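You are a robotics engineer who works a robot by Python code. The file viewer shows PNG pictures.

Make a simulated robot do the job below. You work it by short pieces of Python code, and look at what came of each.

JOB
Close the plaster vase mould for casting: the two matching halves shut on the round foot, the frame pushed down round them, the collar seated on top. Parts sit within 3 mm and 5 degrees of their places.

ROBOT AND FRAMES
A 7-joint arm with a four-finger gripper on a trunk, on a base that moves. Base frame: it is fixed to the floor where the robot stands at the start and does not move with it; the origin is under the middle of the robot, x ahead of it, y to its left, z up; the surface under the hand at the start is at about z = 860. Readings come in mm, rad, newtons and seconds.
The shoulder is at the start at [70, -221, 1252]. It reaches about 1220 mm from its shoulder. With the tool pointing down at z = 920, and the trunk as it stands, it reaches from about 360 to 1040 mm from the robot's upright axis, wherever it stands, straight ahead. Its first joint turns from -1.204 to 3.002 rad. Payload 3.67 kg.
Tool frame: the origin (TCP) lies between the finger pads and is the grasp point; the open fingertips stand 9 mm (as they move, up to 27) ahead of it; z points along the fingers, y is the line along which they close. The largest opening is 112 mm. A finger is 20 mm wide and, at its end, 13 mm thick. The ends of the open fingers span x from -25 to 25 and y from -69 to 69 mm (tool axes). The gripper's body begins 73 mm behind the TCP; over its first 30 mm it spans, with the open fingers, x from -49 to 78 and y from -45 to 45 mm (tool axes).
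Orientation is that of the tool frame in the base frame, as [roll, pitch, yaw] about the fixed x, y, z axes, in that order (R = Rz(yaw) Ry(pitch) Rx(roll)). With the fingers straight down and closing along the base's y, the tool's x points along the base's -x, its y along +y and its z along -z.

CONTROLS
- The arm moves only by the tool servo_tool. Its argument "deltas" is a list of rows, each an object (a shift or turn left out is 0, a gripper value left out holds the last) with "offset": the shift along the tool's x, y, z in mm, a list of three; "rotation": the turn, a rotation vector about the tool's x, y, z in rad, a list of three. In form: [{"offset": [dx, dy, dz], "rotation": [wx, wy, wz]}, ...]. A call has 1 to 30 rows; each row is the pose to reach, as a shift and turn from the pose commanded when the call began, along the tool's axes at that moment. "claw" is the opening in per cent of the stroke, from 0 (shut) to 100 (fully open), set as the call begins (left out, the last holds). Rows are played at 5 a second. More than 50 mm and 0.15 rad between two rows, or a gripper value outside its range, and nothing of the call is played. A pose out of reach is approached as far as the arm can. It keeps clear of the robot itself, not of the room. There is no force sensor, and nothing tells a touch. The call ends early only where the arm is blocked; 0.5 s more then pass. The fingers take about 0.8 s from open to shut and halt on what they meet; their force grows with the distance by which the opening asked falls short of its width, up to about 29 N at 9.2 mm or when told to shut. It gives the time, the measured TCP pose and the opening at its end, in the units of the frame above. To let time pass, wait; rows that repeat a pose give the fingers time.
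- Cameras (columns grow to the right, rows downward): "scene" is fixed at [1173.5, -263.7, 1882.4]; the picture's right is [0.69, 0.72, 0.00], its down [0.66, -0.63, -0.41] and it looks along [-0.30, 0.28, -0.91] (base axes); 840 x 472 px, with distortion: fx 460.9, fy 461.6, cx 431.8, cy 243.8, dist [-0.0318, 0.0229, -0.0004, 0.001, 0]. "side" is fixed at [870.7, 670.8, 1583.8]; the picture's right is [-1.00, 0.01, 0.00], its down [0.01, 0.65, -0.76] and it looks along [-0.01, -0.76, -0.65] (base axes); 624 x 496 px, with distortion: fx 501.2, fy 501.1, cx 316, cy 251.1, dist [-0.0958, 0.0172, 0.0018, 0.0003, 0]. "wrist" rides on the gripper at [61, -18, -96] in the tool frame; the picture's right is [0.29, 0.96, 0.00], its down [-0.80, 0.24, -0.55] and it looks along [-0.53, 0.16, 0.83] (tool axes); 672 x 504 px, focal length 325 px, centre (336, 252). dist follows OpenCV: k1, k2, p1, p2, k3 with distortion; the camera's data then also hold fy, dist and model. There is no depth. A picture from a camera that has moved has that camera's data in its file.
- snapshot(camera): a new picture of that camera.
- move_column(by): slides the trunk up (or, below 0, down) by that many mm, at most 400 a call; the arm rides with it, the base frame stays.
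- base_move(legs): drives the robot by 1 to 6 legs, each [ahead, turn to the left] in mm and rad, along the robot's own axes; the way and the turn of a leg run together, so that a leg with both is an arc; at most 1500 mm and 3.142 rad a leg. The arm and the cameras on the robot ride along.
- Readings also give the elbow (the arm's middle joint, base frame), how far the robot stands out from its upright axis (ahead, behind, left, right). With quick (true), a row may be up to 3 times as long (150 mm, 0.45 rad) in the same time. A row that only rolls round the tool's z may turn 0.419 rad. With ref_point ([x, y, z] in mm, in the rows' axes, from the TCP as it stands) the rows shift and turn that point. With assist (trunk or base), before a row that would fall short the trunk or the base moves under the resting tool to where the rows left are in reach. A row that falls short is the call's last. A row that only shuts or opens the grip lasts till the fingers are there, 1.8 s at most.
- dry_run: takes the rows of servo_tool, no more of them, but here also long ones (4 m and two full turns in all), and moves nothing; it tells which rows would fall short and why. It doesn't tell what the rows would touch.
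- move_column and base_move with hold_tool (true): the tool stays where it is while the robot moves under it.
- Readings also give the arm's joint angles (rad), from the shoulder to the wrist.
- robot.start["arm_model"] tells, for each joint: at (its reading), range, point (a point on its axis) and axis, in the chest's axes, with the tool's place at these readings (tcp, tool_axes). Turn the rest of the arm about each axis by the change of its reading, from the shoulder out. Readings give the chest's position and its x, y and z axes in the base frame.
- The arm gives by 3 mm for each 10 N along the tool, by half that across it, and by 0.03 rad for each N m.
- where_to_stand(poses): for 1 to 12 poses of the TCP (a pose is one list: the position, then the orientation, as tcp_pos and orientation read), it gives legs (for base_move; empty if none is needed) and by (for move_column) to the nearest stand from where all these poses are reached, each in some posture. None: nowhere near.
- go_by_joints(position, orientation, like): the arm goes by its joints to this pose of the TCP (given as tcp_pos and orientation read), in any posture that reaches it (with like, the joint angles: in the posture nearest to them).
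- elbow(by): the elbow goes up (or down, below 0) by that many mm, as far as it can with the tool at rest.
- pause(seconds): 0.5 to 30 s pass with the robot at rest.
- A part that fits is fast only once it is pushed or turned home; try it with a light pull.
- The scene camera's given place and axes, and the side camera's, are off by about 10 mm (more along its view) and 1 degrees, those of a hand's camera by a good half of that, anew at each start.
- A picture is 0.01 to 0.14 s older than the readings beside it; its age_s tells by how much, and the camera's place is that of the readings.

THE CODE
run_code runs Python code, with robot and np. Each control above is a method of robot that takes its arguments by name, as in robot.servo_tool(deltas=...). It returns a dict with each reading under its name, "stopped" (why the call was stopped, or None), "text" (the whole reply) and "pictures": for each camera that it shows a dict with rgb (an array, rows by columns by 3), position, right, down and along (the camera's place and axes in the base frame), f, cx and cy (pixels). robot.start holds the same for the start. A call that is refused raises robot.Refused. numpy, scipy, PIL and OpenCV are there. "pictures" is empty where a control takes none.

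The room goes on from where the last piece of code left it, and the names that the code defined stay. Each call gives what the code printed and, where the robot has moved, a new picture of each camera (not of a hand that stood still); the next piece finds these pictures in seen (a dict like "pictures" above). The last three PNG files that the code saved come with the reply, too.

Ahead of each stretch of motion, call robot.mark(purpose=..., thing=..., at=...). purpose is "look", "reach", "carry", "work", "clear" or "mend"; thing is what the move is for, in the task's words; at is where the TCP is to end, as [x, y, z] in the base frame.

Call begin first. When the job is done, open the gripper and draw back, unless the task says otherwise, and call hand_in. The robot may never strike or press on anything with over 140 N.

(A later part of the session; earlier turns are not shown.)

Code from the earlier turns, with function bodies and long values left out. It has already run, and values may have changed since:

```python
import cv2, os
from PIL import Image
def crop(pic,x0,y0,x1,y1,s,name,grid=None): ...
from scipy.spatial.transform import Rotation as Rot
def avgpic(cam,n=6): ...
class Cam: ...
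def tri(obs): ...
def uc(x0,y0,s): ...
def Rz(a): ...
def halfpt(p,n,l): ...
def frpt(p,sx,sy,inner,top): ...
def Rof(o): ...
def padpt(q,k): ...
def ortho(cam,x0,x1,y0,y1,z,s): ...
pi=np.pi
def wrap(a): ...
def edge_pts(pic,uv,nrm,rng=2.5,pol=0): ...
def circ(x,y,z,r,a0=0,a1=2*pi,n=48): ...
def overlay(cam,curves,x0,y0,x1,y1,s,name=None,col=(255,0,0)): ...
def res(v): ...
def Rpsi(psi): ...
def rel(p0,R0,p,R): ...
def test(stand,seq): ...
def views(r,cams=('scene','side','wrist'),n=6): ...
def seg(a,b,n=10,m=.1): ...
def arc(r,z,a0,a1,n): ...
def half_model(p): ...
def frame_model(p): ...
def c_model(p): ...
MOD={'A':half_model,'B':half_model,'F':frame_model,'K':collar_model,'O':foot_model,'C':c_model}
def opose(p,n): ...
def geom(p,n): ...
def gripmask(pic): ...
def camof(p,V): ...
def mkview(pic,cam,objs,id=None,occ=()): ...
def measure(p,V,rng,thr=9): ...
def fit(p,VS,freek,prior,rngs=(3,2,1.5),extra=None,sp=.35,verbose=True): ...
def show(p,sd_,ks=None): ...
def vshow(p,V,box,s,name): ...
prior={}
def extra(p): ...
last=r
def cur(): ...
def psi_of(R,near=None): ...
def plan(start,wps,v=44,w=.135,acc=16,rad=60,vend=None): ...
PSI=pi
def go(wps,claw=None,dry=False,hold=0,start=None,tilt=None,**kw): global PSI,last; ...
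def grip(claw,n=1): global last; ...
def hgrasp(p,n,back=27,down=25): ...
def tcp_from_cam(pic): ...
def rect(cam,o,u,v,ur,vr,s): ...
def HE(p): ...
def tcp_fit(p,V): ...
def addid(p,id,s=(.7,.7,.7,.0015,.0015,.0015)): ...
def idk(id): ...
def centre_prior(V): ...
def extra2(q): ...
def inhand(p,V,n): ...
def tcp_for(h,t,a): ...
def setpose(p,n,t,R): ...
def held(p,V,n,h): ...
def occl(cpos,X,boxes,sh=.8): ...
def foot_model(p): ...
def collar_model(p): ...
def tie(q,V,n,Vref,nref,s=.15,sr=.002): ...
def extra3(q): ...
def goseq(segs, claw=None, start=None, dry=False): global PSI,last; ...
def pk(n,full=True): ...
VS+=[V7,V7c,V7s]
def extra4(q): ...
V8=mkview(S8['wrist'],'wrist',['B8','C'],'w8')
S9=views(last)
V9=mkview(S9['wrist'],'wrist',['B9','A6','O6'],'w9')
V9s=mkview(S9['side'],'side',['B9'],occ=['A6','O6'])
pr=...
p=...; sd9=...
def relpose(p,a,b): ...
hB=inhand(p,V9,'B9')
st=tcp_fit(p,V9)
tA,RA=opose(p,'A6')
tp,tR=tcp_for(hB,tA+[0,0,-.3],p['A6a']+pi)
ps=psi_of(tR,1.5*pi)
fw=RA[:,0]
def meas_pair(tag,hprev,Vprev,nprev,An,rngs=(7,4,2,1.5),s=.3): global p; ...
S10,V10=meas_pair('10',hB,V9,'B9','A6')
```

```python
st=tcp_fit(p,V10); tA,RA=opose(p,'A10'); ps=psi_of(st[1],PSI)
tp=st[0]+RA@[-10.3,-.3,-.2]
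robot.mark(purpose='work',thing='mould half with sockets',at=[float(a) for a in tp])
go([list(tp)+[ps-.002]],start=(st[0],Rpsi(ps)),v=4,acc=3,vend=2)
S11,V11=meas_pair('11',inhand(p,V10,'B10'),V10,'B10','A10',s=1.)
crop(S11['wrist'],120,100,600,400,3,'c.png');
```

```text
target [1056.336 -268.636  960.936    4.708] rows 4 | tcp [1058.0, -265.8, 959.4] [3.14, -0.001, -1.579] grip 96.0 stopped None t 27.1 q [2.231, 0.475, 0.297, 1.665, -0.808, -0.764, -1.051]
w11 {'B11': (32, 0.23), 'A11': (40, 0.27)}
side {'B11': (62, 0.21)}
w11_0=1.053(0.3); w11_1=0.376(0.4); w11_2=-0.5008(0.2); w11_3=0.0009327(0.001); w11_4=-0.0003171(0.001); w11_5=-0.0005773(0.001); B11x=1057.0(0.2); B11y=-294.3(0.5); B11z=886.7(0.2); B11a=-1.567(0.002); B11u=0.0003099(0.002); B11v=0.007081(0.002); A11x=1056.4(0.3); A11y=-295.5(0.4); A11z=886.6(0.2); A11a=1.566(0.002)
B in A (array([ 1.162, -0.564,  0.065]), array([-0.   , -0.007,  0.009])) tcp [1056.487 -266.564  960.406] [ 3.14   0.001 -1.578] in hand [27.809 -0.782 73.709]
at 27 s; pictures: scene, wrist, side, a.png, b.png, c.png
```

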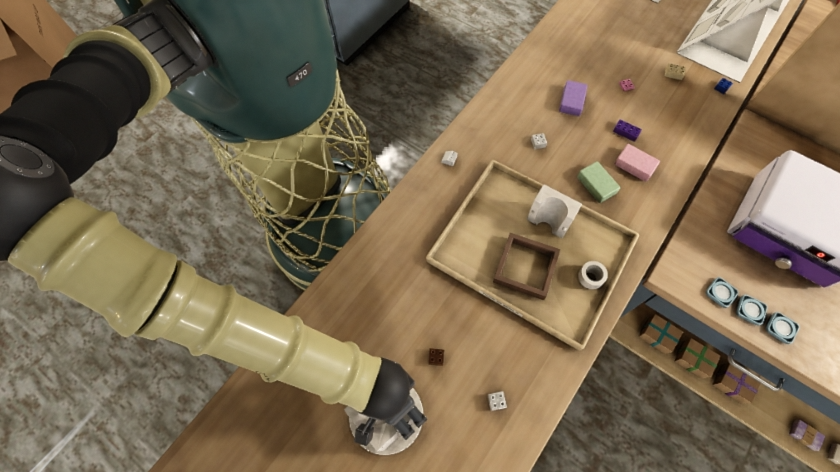

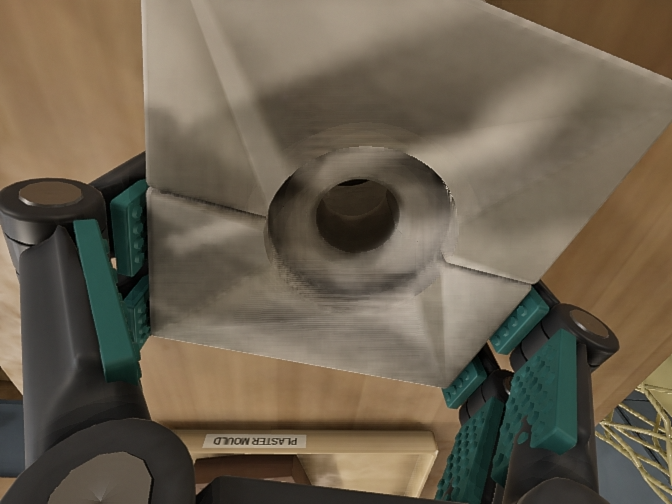

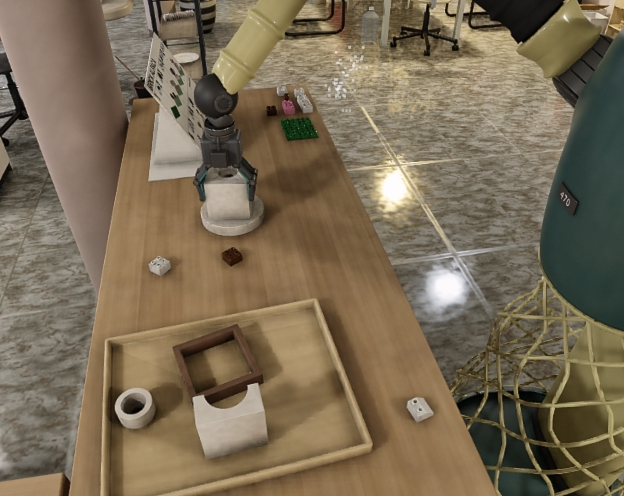

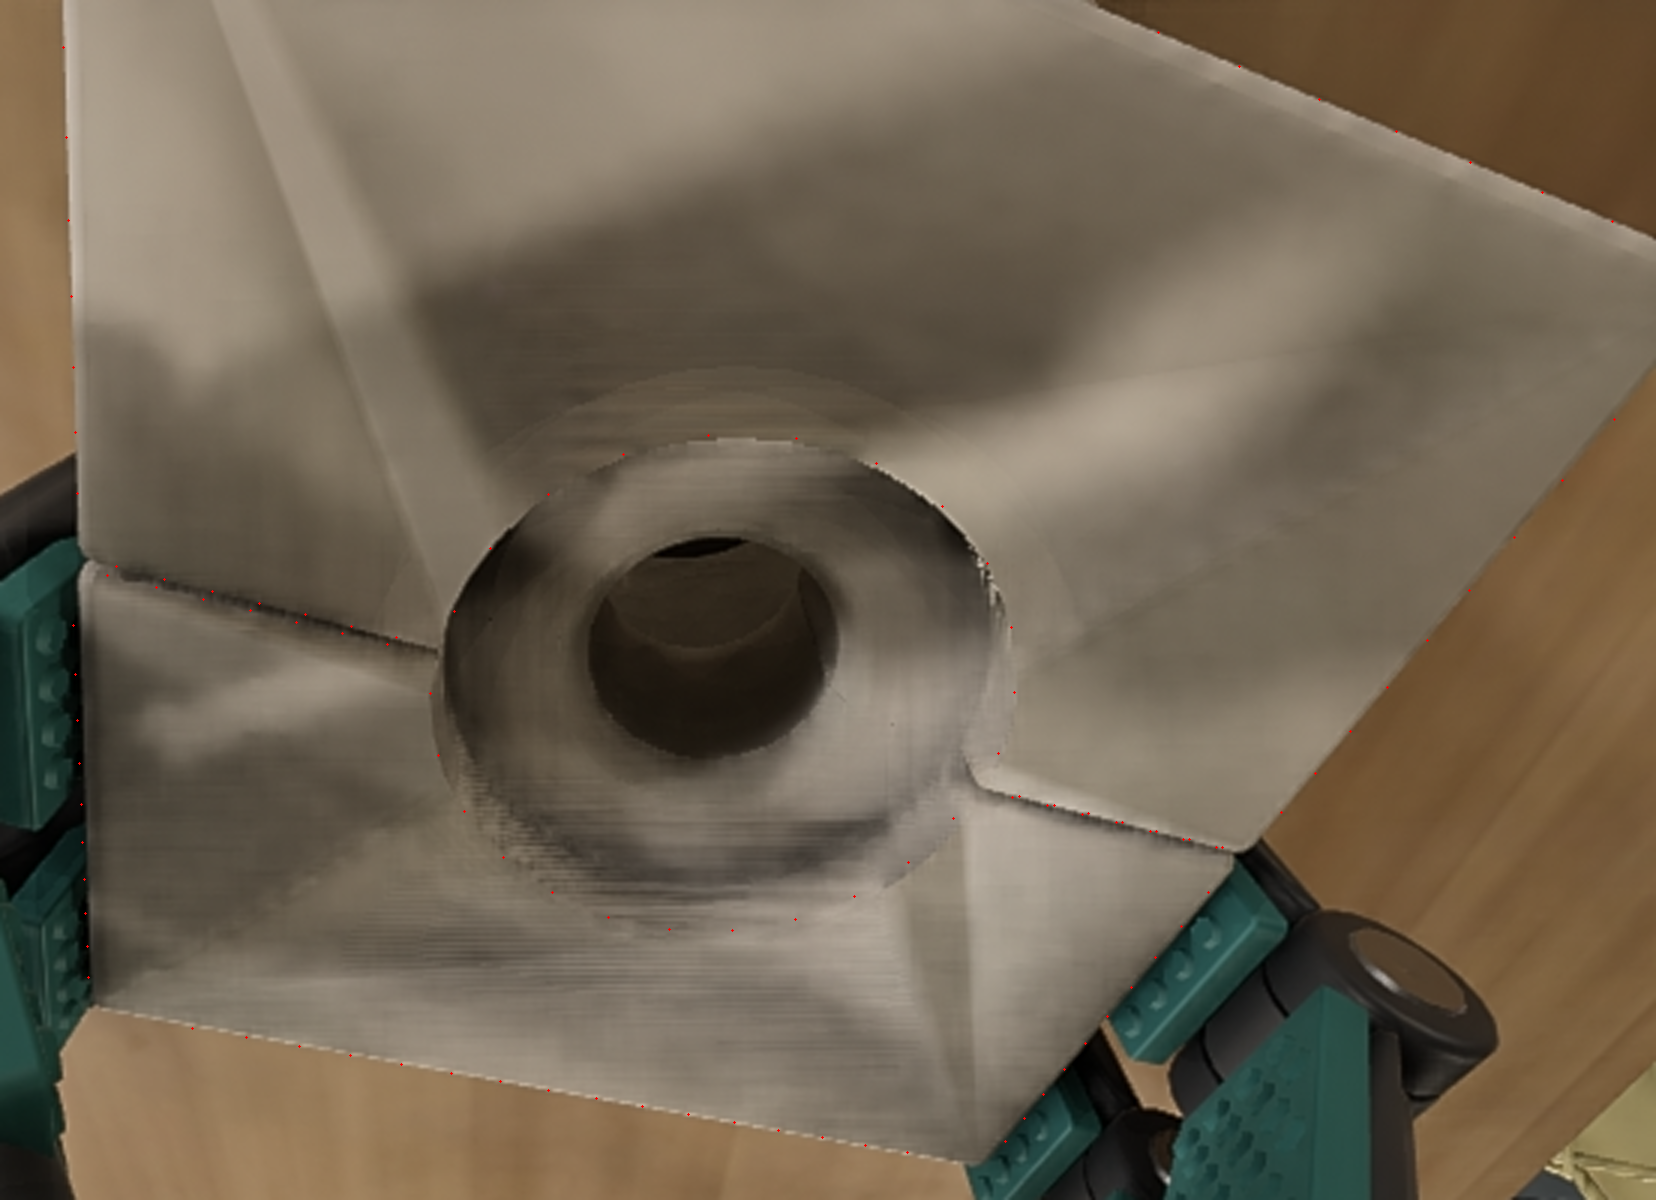

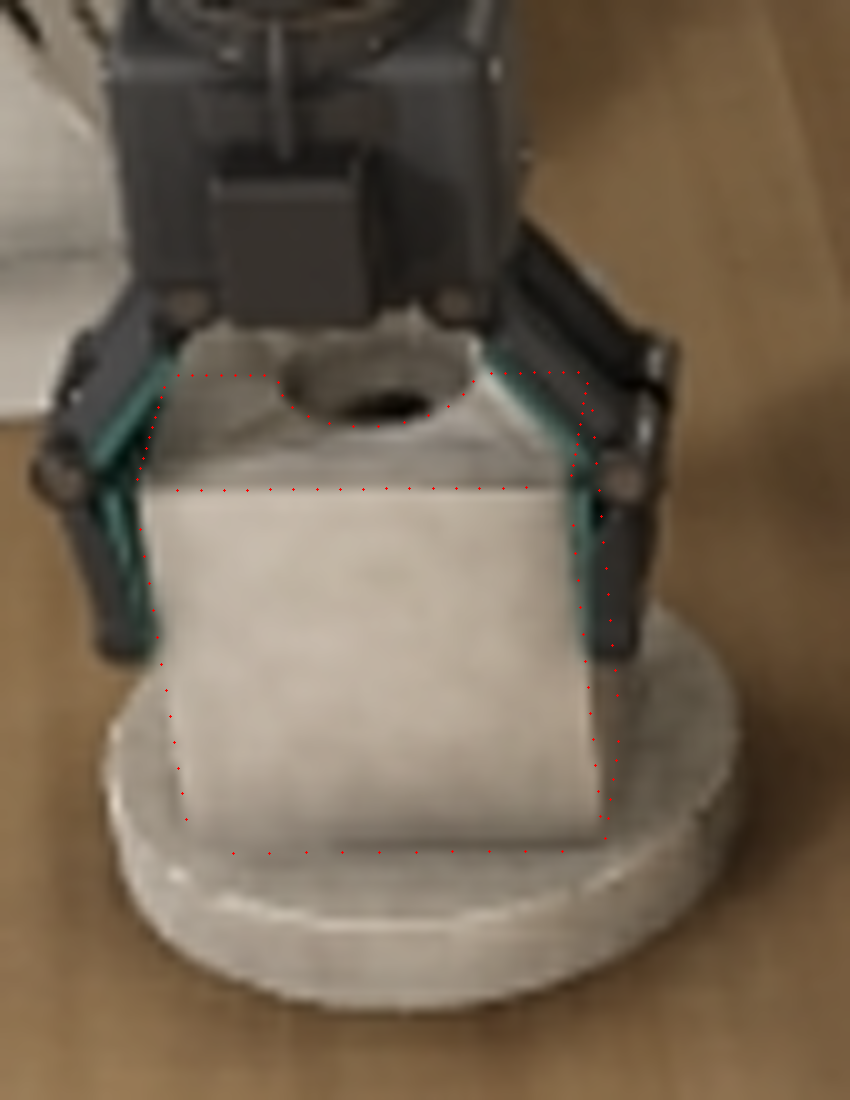

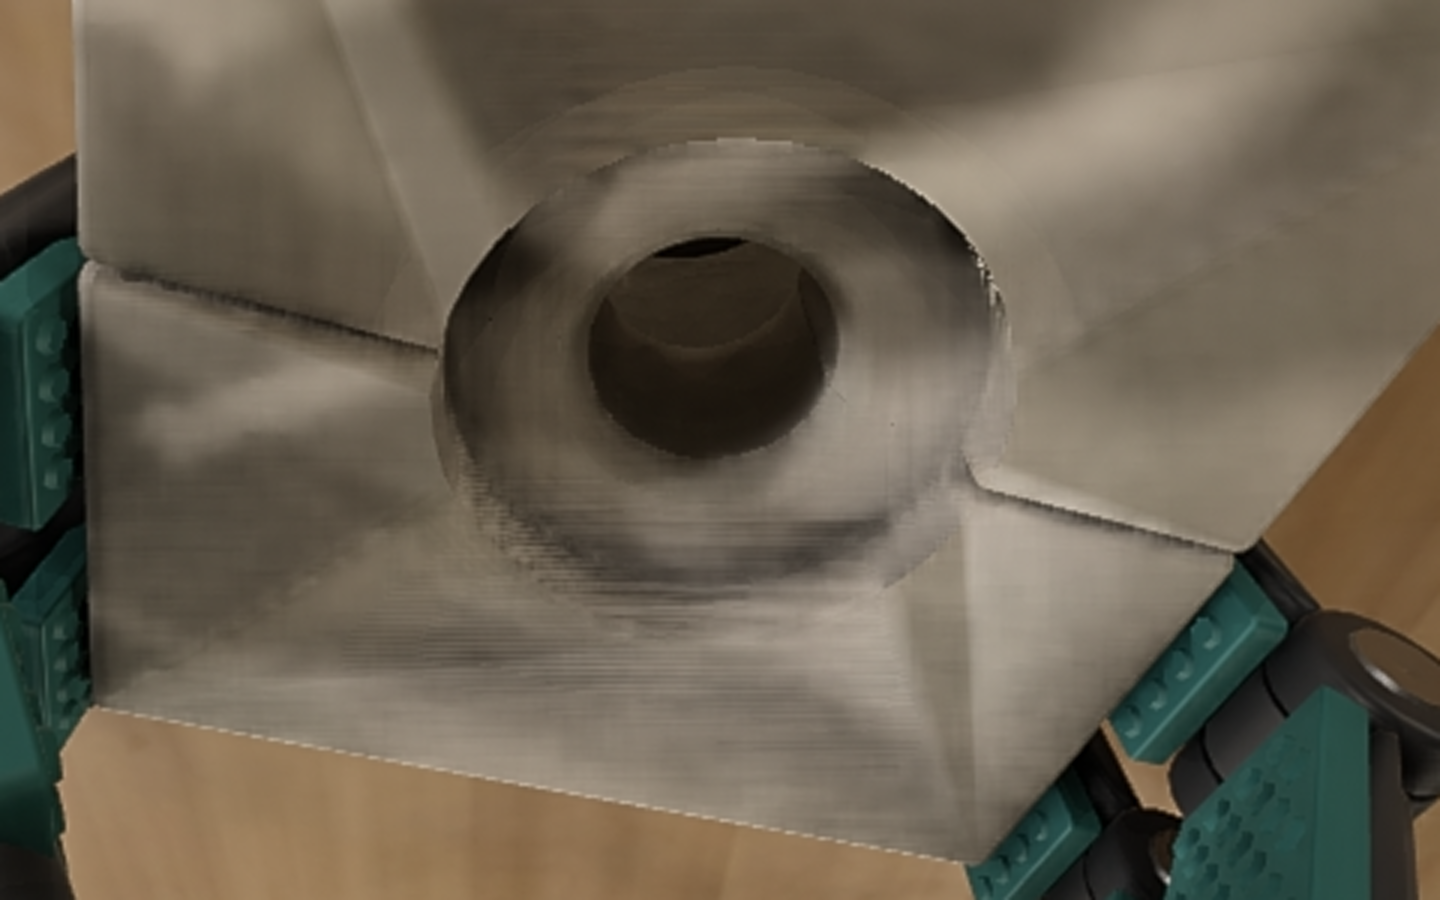

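```python
a,_=cur()
robot.mark(purpose='clear',thing='mould half with sockets',at=[float(a[0]),float(a[1]),1030.])
grip(100)
a,_=cur()
go([[a[0],a[1],1030,PSI]],acc=18)
S12=views(last)
tF,RF=opose(p,'F'); psF=p['Fa']+1.5*pi
wF=(p['FL']+p['Fl'])/4
gF=tF+RF@[-wF,0,p['Fh']+27-10]; print(gF,psF)
robot.mark(purpose='reach',thing='frame',at=[float(x) for x in gF])
a,_=cur()
go([[gF[0]+5,gF[1]-30,1045,psF],[gF[0],gF[1],1000,psF],[gF[0],gF[1],950,psF]],claw=28,rad=[80,30],acc=15)
S13=views(last)
addid(p,'w13'); V13=mkview(S13['wrist'],'wrist',['F','C','K'],'w13'); centre_prior(V13)
vshow(p,V13,(0,0,672,504),2,'a.png'); crop(S13['side'],160,200,330,420,5,'b.png'); crop(S13['scene'],335,360,445,472,9,'c.png');
```

```text
tcp [1057.8, -266.3, 959.8] [3.14, 0.0, -1.579] grip 112.0 stopped None t 27.7
target [1057.8   -266.3   1030.       4.708] rows 3 | tcp [1056.4, -268.1, 1028.8] [-3.14, 0.0, -1.578] grip 112.0 stopped None t 28.8 q [2.328, 0.494, 0.311, 1.679, -0.784, -0.857, -1.068]
[982.908 127.763 910.939] 5.16667080484187
target [982.908 127.763 950.      5.167] rows 13 | tcp [982.7, 128.1, 950.7] [-3.14, -0.003, -1.117] grip 31.4 stopped None t 32.5 q [2.142, -0.014, 0.6, 1.649, -0.775, -0.74, -0.976]
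at 33 s; pictures: scene, wrist, side, a.png, b.png, c.png
```

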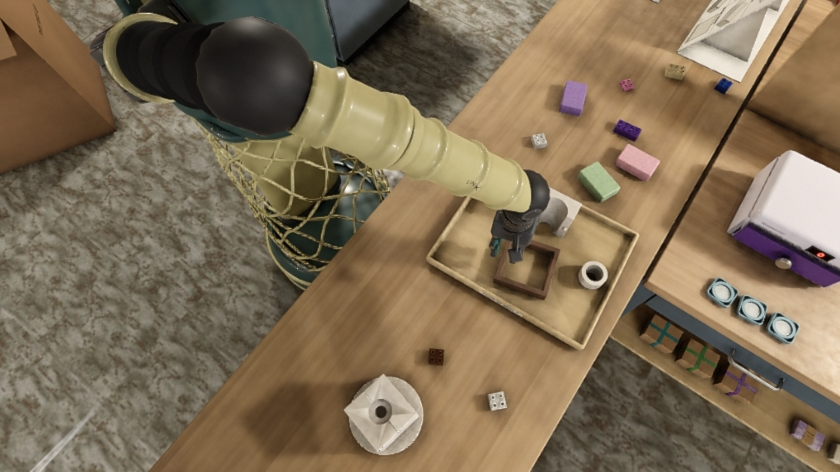

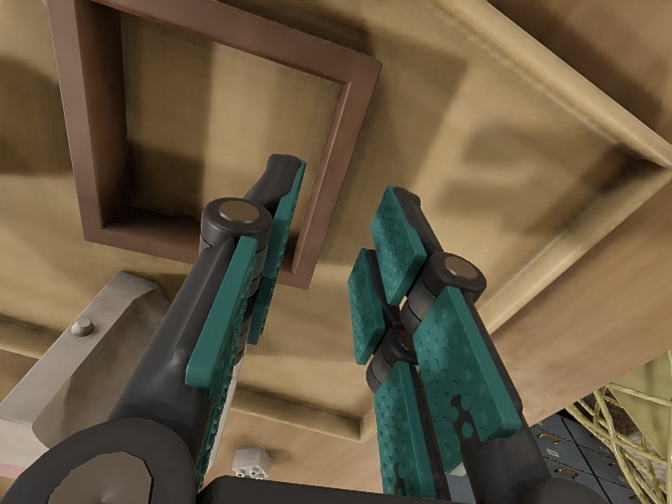

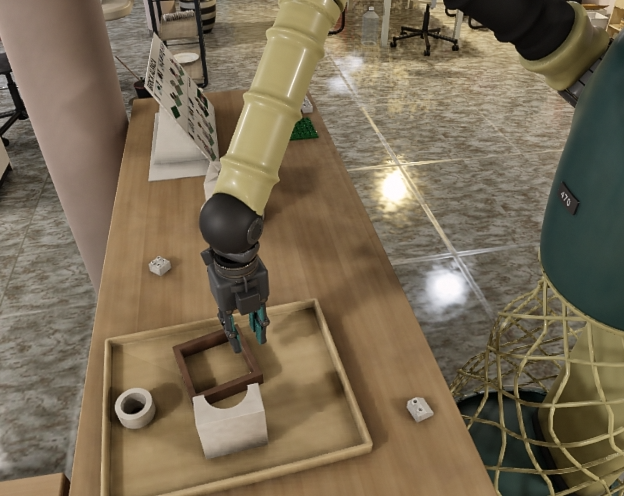

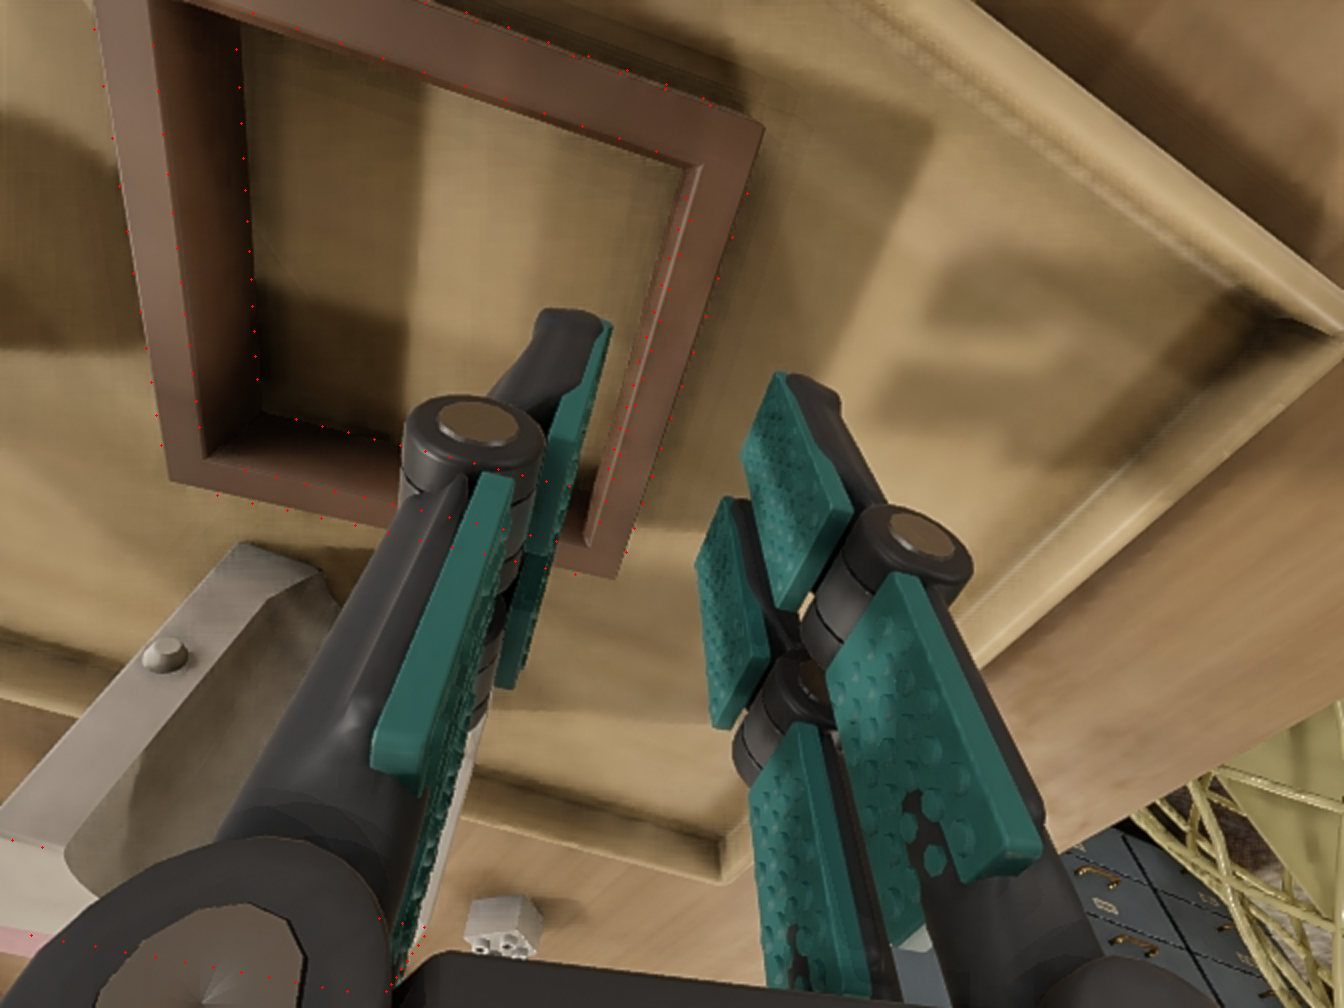

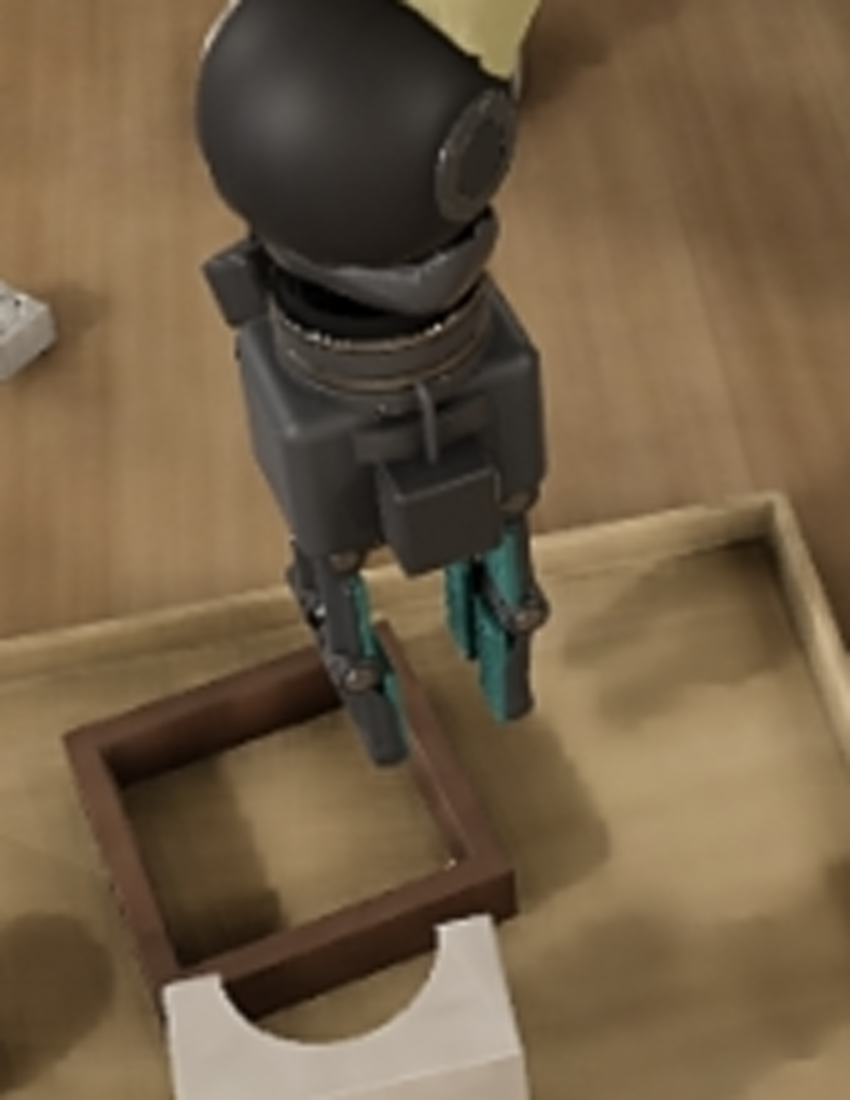

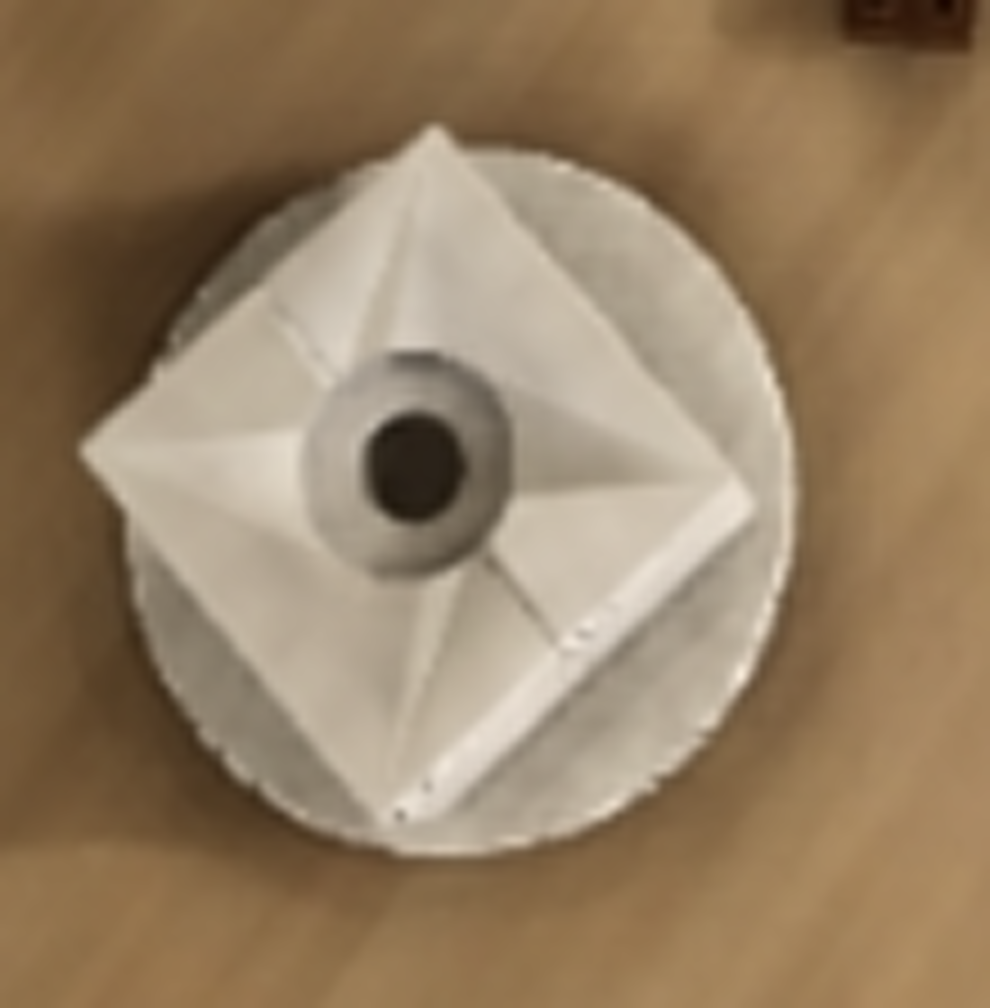

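```python
V13=mkview(S13['wrist'],'wrist',['F'],'w13'); centre_prior(V13)
pr={**prior,**{k:(0,1.5 if i<3 else .002) for i,k in enumerate(idk('w13'))}}
p,s_=fit(p,[V13],idk('w13'),pr,rngs=(5,3,2)); show(p,s_)
p13,s_=fit(p,[V13]+VS[2:6],idk('w13')+['FL','FW','Fl','Fw','Flb','Fwb','Fh','Fx','Fy','Fa'],prior,rngs=(2,1.5)); show(p13,s_)
st=tcp_fit(p,V13); print(st[0],Rot.from_matrix(st[1]).as_euler('xyz'))
h=HE(p)
for nm,uv,x in [('R tip x25',(779/2-.25,373/2-.25),24.9),('R tip x5',(739/2-.25,456/2-.25),5.2),('R tip x-5',(724/2-.25,497/2-.25),-5.2),('R tip x-25',(694/2-.25,566/2-.25),-24.9),('L tip x25',(612/2-.25,321/2-.25),24.9)]:
    d=h.ray(uv)[0]; print(nm,h.pos+d*(x-h.pos[0])/d[0], h.pos+d*((15.7 if nm[0]=='R' else -15.7)-h.pos[1])/d[1])
c=camof(p,V13); tF,RF=opose(p,'F')
Image.fromarray(rect(c,tF+[0,0,p['Fh']],RF[:,0],RF[:,1],(-70,70),(-70,70),8)).save('a.png')
crop(S13['wrist'],260,40,440,300,5,'b.png',10);
```

```text
w13 {'F': (80, 0.22)}
w13_0=0.9277(0.3); w13_1=0.4953(0.2); w13_2=-1.123(0.2); w13_3=-0.0017(0.001); w13_4=-0.0007759(0.002); w13_5=0.0005541(0.001)
w13 {'F': (80, 0.16)}
w0 {'A': (91, 0.22), 'B': (81, 0.25), 'C': (33, 0.09), 'F': (115, 0.17), 'K': (79, 0.12)}
w1 {'A': (94, 0.16), 'B': (101, 0.16), 'C': (34, 0.16), 'F': (129, 0.2), 'K': (78, 0.11), 'O': (73, 0.09)}
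w2 {'A': (73, 0.14), 'B': (40, 0.19), 'C': (1, 1.03), 'F': (128, 0.15), 'K': (68, 0.11)}
w3 {'A2': (42, 0.11), 'B': (15, 0.14), 'F': (73, 0.13), 'K': (54, 0.11)}
w13_0=0.718(0.2); w13_1=0.8457(0.2); w13_2=-1.332(0.2); w13_3=-0.0001042(0.001); w13_4=0.0006236(0.001); w13_5=0.0002948(0.001); FL=121.3(0.1); FW=121.7(0.1); Fl=102.4(0.1); Fw=101.0(0.1); Flb=101.8(0.4); Fwb=100.0(0.2); Fh=27.8(0.1); Fx=1033.1(0.1); Fy=152.3(0.06); Fa=0.4552(0.0009)
[981.353 127.223 949.99 ] [-3.14   0.    -1.119]
R tip x25 [24.9   16.489 26.115] [25.839 15.7   23.475]
R tip x5 [ 5.2   15.74  26.837] [ 5.272 15.7   26.698]
R tip x-5 [-5.2   16.114 26.583] [-4.338 15.7   25.178]
R tip x-25 [-24.9    15.696  25.89 ] [-24.91   15.7    25.902]
L tip x25 [ 24.9   -16.292  27.774] [ 11.377 -15.7    66.352]
at 33 s; pictures: a.png, b.png
```

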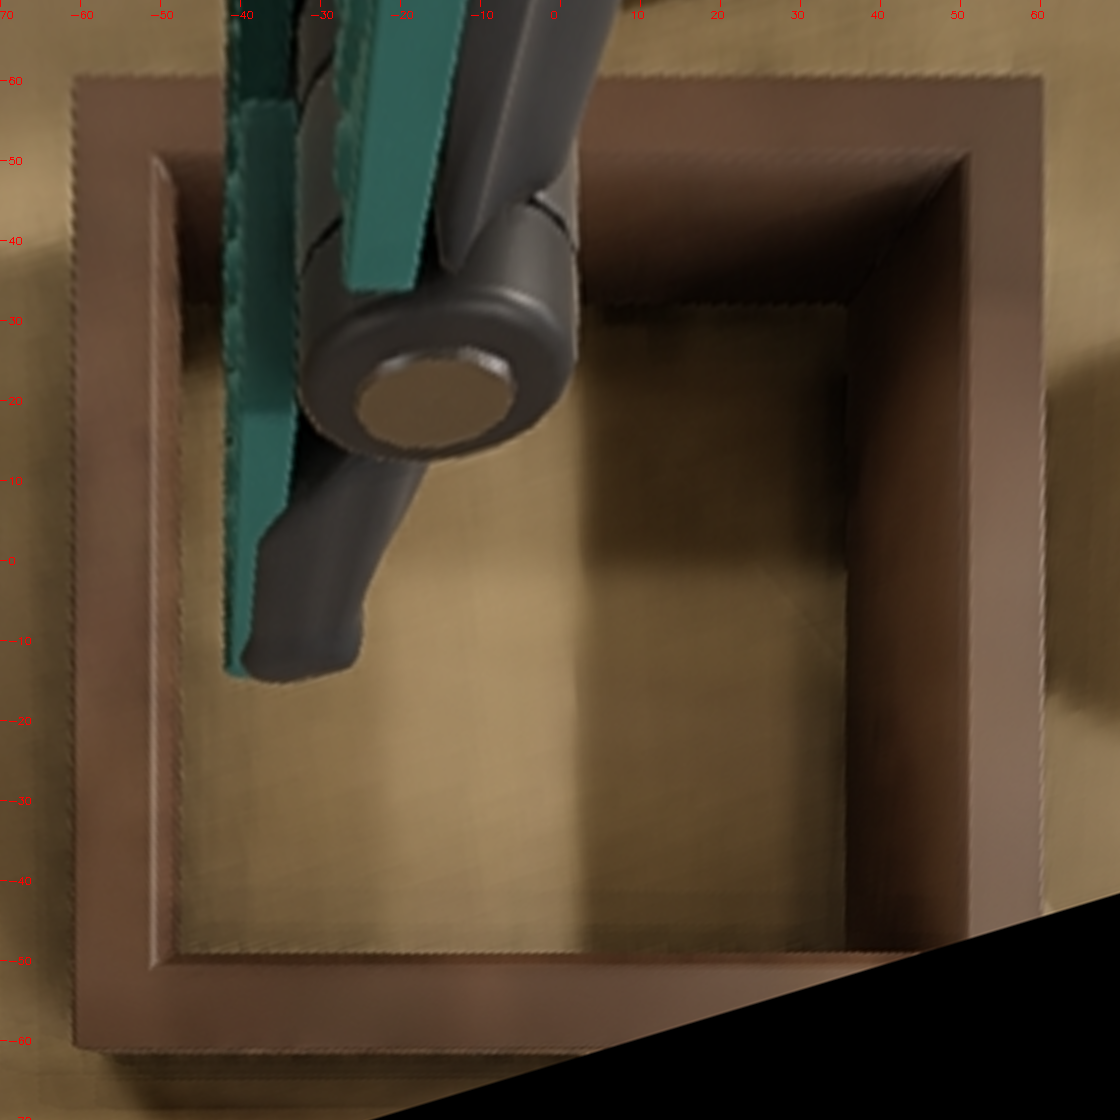

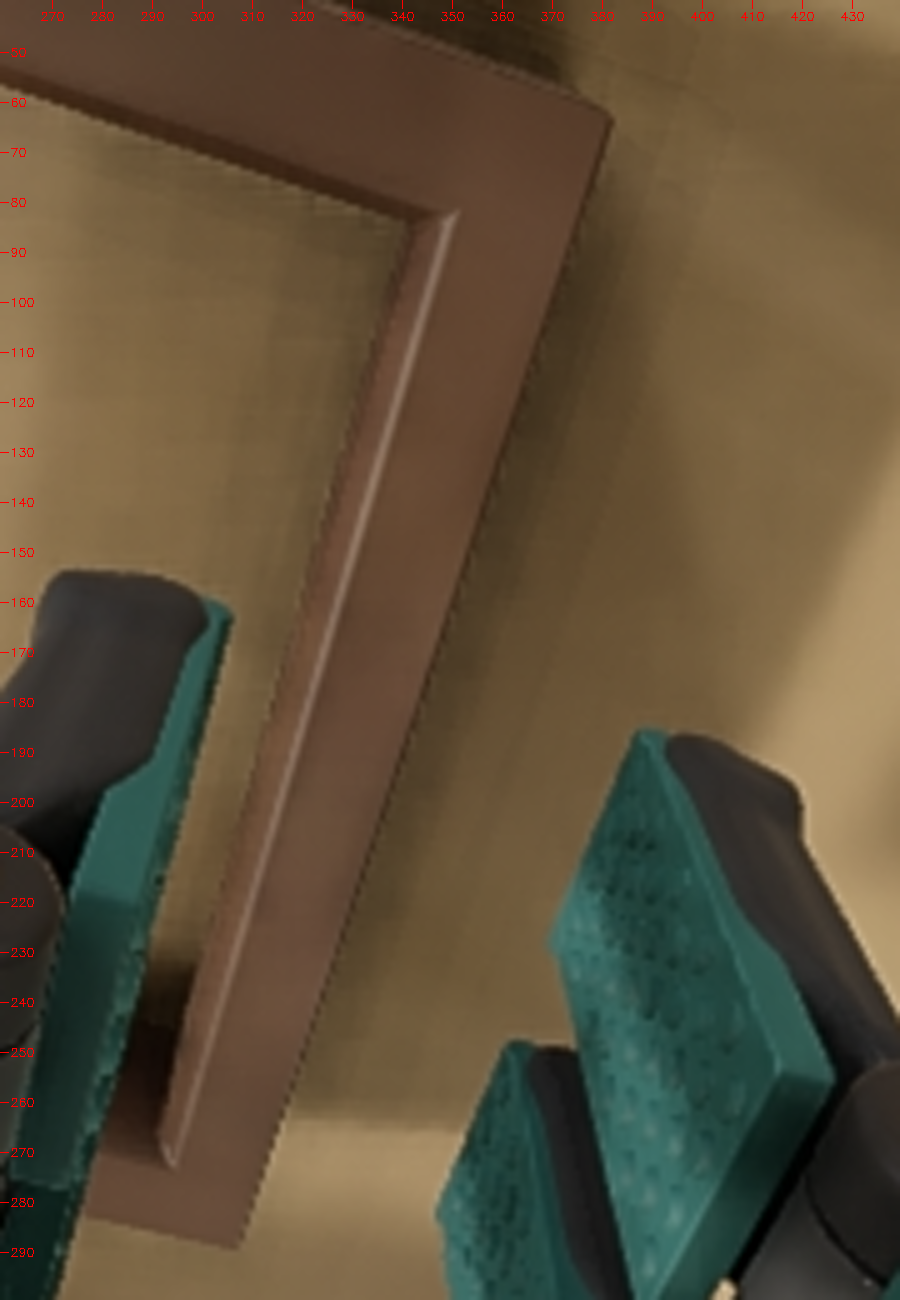

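```python
W13=avgpic('wrist',16)
cl=RF.T@(c.pos-tF-[0,0,p['Fh']]); print('camera in frame top coords',cl)
def enh(im,lo=0,hi=130): return np.clip((im.astype(float)-lo)/(hi-lo),0,1)**.7*255
c2=Cam(W13,c.pos,c.R)
o=tF+[0,0,p['Fh']]
ims=[rect(c2,o,RF[:,0],RF[:,1],(-58,-38),(25,58),22),rect(c2,o,RF[:,0],RF[:,1],(-58,-38),(-58,-25),22),rect(c2,o,RF[:,0],RF[:,1],(30,58),(25,58),22)]
Image.fromarray(enh(np.hstack(ims)).astype(np.uint8)).save('a.png')
for nm,u,v,ur,vr,ax in [('-x wall',RF[:,0],RF[:,1],(-54,-44),(-35,10),0),('-y wall',RF[:,1],RF[:,0],(-54,-44),(-35,20),0),('+x wall',RF[:,0],RF[:,1],(30,54),(-35,20),0)]:
    U,Vv=np.meshgrid(np.arange(ur[0],ur[1],.5),np.arange(*vr,.5)); X=o+U.reshape(-1,1)*u+Vv.reshape(-1,1)*v
    uv=c2.proj(X).astype(np.float32).reshape(U.shape+(2,)); im=cv2.remap(W13['rgb'].astype(np.float32),uv[...,0],uv[...,1],cv2.INTER_CUBIC).mean(0)
    print(nm,[(float(a),int(b)) for a,b in zip(U[0],im[:,1])])
```

```text
camera in frame top coords [-39.682 -65.891 145.686]
-x wall [(-54.0, 74), (-53.5, 73), (-53.0, 72), (-52.5, 71), (-52.0, 68), (-51.5, 74), (-51.0, 109), (-50.5, 100), (-50.0, 81), (-49.5, 79), (-49.0, 77), (-48.5, 72), (-48.0, 71), (-47.5, 75), (-47.0, 85), (-46.5, 84), (-46.0, 86), (-45.5, 87), (-45.0, 89), (-44.5, 92)]
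-y wall [(-54.0, 71), (-53.5, 71), (-53.0, 71), (-52.5, 71), (-52.0, 70), (-51.5, 69), (-51.0, 65), (-50.5, 56), (-50.0, 47), (-49.5, 46), (-49.0, 75), (-48.5, 85), (-48.0, 84), (-47.5, 85), (-47.0, 85), (-46.5, 86), (-46.0, 89), (-45.5, 90), (-45.0, 93), (-44.5, 93)]
+x wall [(30.0, 44), (30.5, 42), (31.0, 41), (31.5, 40), (32.0, 39), (32.5, 38), (33.0, 36), (33.5, 34), (34.0, 32), (34.5, 31), (35.0, 31), (35.5, 27), (36.0, 14), (36.5, 15), (37.0, 15), (37.5, 17), (38.0, 18), (38.5, 20), (39.0, 21), (39.5, 22), (40.0, 24), (40.5, 26), (41.0, 27), (41.5, 28), (42.0, 30), (42.5, 31), (43.0, 33), (43.5, 34), (44.0, 35), (44.5, 37), (45.0, 39), (45.5, 40), (46.0, 41), (46.5, 42), (47.0, 43), (47.5, 45), (48.0, 47), (48.5, 48), (49.0, 50), (49.5, 52), (50.0, 58), (50.5, 59), (51.0, 74), (51.5, 103), (52.0, 101), (52.5, 101), (53.0, 101), (53.5, 101)]
at 33 s; pictures: a.png
```

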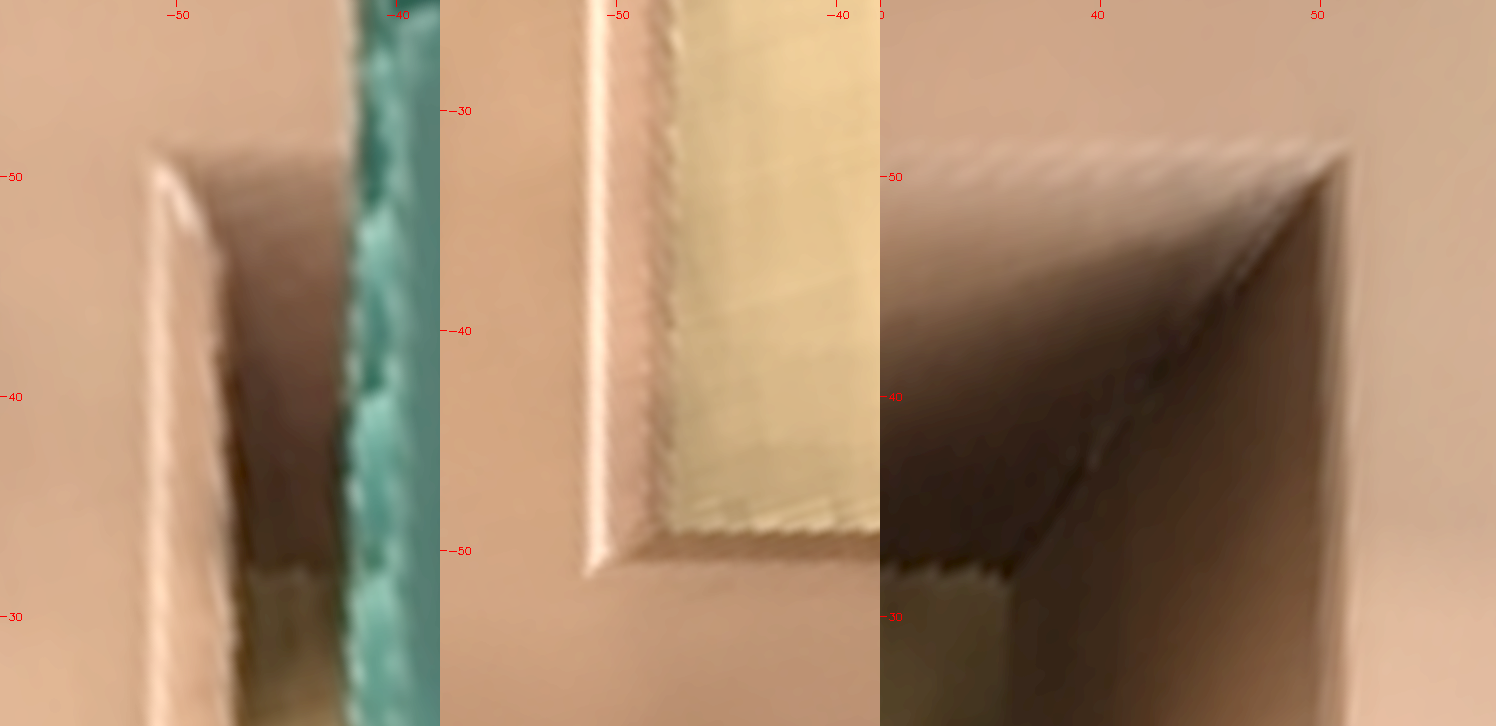

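```python
def frame_model(p):
    L,W,l,w,h=p['FL']/2,p['FW']/2,p['Fl']/2,p['Fw']/2,p['Fh']; a_=p['Fi']/2; ch=2.8; E=[]
    for (a,b,z) in((L,W,h),(L,W,0),(l,w,h),(a_,a_,ch)):
        c=[(a,b),(-a,b),(-a,-b),(a,-b)]
        for i in range(4): E.append(seg(c[i]+(z,),c[(i+1)%4]+(z,),14))
    B=[(np.array([s*(L+l)/2,0,h/2]),np.array([(L-l)/2,W,h/2])) for s in(1,-1)]+[(np.array([0,s*(W+w)/2,h/2]),np.array([L,(W-w)/2,h/2])) for s in(1,-1)]
    return E,B
MOD['F']=frame_model; p.update(Fi=97.2,Fl=102.4,Fw=102.2,FL=121.3,FW=121.5)
for k in idk('w13'): p[k]=p13[k]
st=tcp_fit(p,V13)
gF=tF+RF@[-54.7,0,p['Fh']+26.5-12]; psF=p['Fa']+1.5*pi; print(st[0],gF)
robot.mark(purpose='reach',thing='frame',at=[float(x) for x in gF])
go([list(gF)+[psF]],start=st,v=18,acc=12,vend=7)
grip(0)
S14=views(last)
addid(p,'w14'); V14=mkview(S14['wrist'],'wrist',['F14'],'w14'); centre_prior(V14); setpose(p,'F14',tF,RF)
pr={**prior,'F14z':(p['zf'],.3),'F14u':(0,.003),'F14v':(0,.003),'F14x':(p['Fx'],1),'F14y':(p['Fy'],1)}
p,s_=fit(p,[V14],idk('w14')+pk('F14'),pr,rngs=(6,4,2,1.5)); show(p,s_)
hF=inhand(p,V14,'F14'); print(hF[0],Rot.from_matrix(hF[1]@Rpsi(1.5*pi)).as_rotvec(),tcp_fit(p,V14)[0])
vshow(p,V14,(0,0,672,504),2,'a.png');
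```

```text
[981.371 127.281 950.25 ] [983.924 128.259 908.439]
target [983.924 128.259 908.439   5.167] rows 4 | tcp [984.2, 128.7, 908.2] [3.14, -0.002, -1.113] grip 31.4 stopped None t 33.6 q [2.084, -0.037, 0.572, 1.621, -0.791, -0.7, -0.977]
tcp [984.5, 128.5, 908.2] [3.14, -0.002, -1.113] grip 12.4 stopped None t 34.2
w14 {'F14': (67, 0.19)}
w14_0=0.5201(0.5); w14_1=-0.1131(0.4); w14_2=-0.6357(0.4); w14_3=0.0007178(0.001); w14_4=-0.0005587(0.001); w14_5=-0.0009231(0.001); F14x=1033.3(0.5); F14y=153.4(0.5); F14z=866.0(0.3); F14a=0.4572(0.002); F14u=-0.003684(0.002); F14v=0.001237(0.002)
[ -0.678 -55.095  42.022] [0.001 0.003 0.   ] [984.29  128.564 908.168]
at 34 s; pictures: scene, wrist, side, a.png
```

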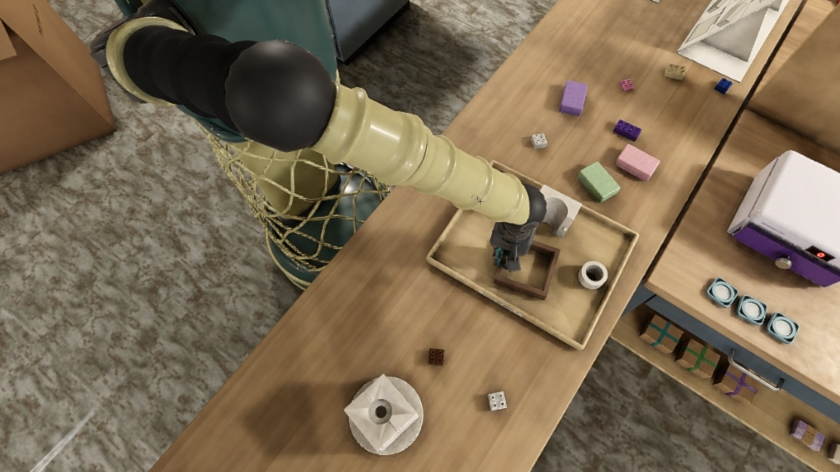

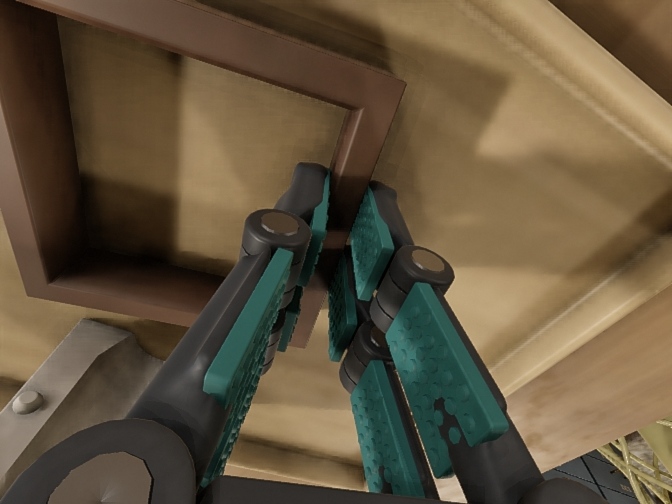

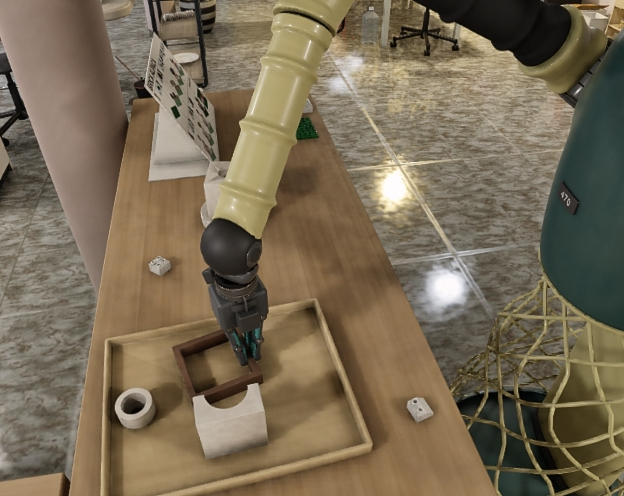

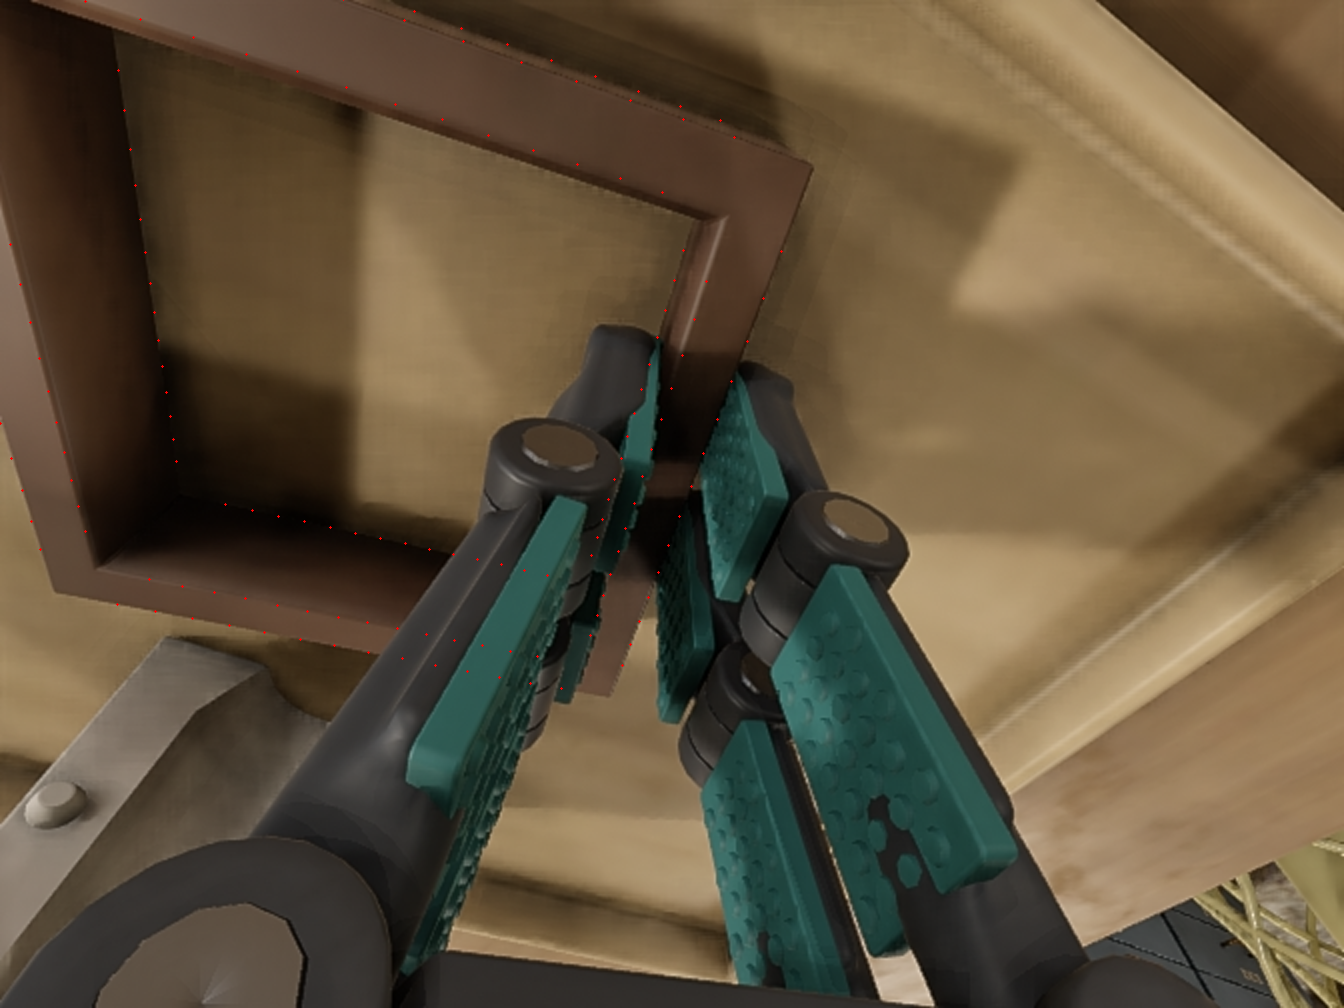

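```python
def mould_model(p):
    D,W,H=p['MD']/2,p['MW']/2,p['H']; E=[]; c=[(D,W),(-D,W),(-D,-W),(D,-W)]
    for i in range(4): E+=[seg(c[i]+(H,),c[(i+1)%4]+(H,),18,.06),seg(c[i]+(0,),c[(i+1)%4]+(0,),10),seg(c[i]+(0,),c[i]+(H,),12)]
    E.append(arc(p['rc'],H,0,2*pi*23/24,24))
    return E,[(np.array([0,0,H/2]),np.array([D,W,H/2]))]
MOD['M']=mould_model; p.update(MD=95.2,MW=95.3,Mx=1056.7,My=-295.2,Mz=886.6,Ma=1.57,O7x=p['O6x'],O7y=p['O6y'],O7z=p['Oz'])
Vc=mkview(S14['scene'],'scene',['M','O7']); Vs=mkview(S12['side'],'side',['M','O7']); Vs['bad']=[(190,100,275,170)]
p,s_=fit(p,[Vc,Vs],['Mx','My','Ma','MD','MW','O7x','O7y'],{},rngs=(2,1.5)); show(p,s_)
tM,RM=opose(p,'M'); top=tM[2]+p['H']
tp,tR=tcp_for(hF,[tM[0],tM[1],top+12],p['Ma']-pi/2); ps=psi_of(tR,1.5*pi); print(tp,ps)
robot.mark(purpose='carry',thing='frame',at=[float(tp[0]),float(tp[1]),float(tp[2]-26)])
st=tcp_fit(p,V14)
go([[st[0][0],st[0][1],975,PSI],[tp[0],tp[1]+150,1068,ps],[tp[0],tp[1],1068,ps],[tp[0],tp[1],tp[2],ps]],start=st,rad=[35,60,22],acc=11,vend=9,v=40)
S15=views(last)
addid(p,'w15'); V15=mkview(S15['wrist'],'wrist',['F15','M'],'w15',occ=['O7']); centre_prior(V15); held(p,V15,'F15',hF)
V15s=mkview(S15['side'],'side',['F15'],occ=['M']); V15c=mkview(S15['scene'],'scene',['F15'],occ=['M'])
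vshow(p,V15,(0,0,672,504),2,'a.png'); vshow(p,V15s,(185,120,285,245),9,'b.png'); vshow(p,V15c,(320,350,445,472),8,'c.png');
```

```text
scene {'M': (133, 0.16), 'O7': (146, 0.13)}
side {'M': (98, 0.15), 'O7': (128, 0.21)}
Mx=1056.7(0.09); My=-295.8(0.09); Ma=1.562(0.002); MD=95.6(0.2); MW=95.0(0.2); O7x=1057.0(0.08); O7y=-295.2(0.08)
[1001.685 -296.101 1039.954] 4.703736261615829
target [1001.685 -296.101 1039.954    4.704] rows 17 | tcp [1001.8, -296.4, 1040.2] [3.142, 0.005, -1.579] grip 12.4 stopped None t 38.7 q [2.438, 0.541, 0.23, 1.819, -0.808, -0.817, -1.059]
at 39 s; pictures: scene, wrist, side, a.png, b.png, c.png
```

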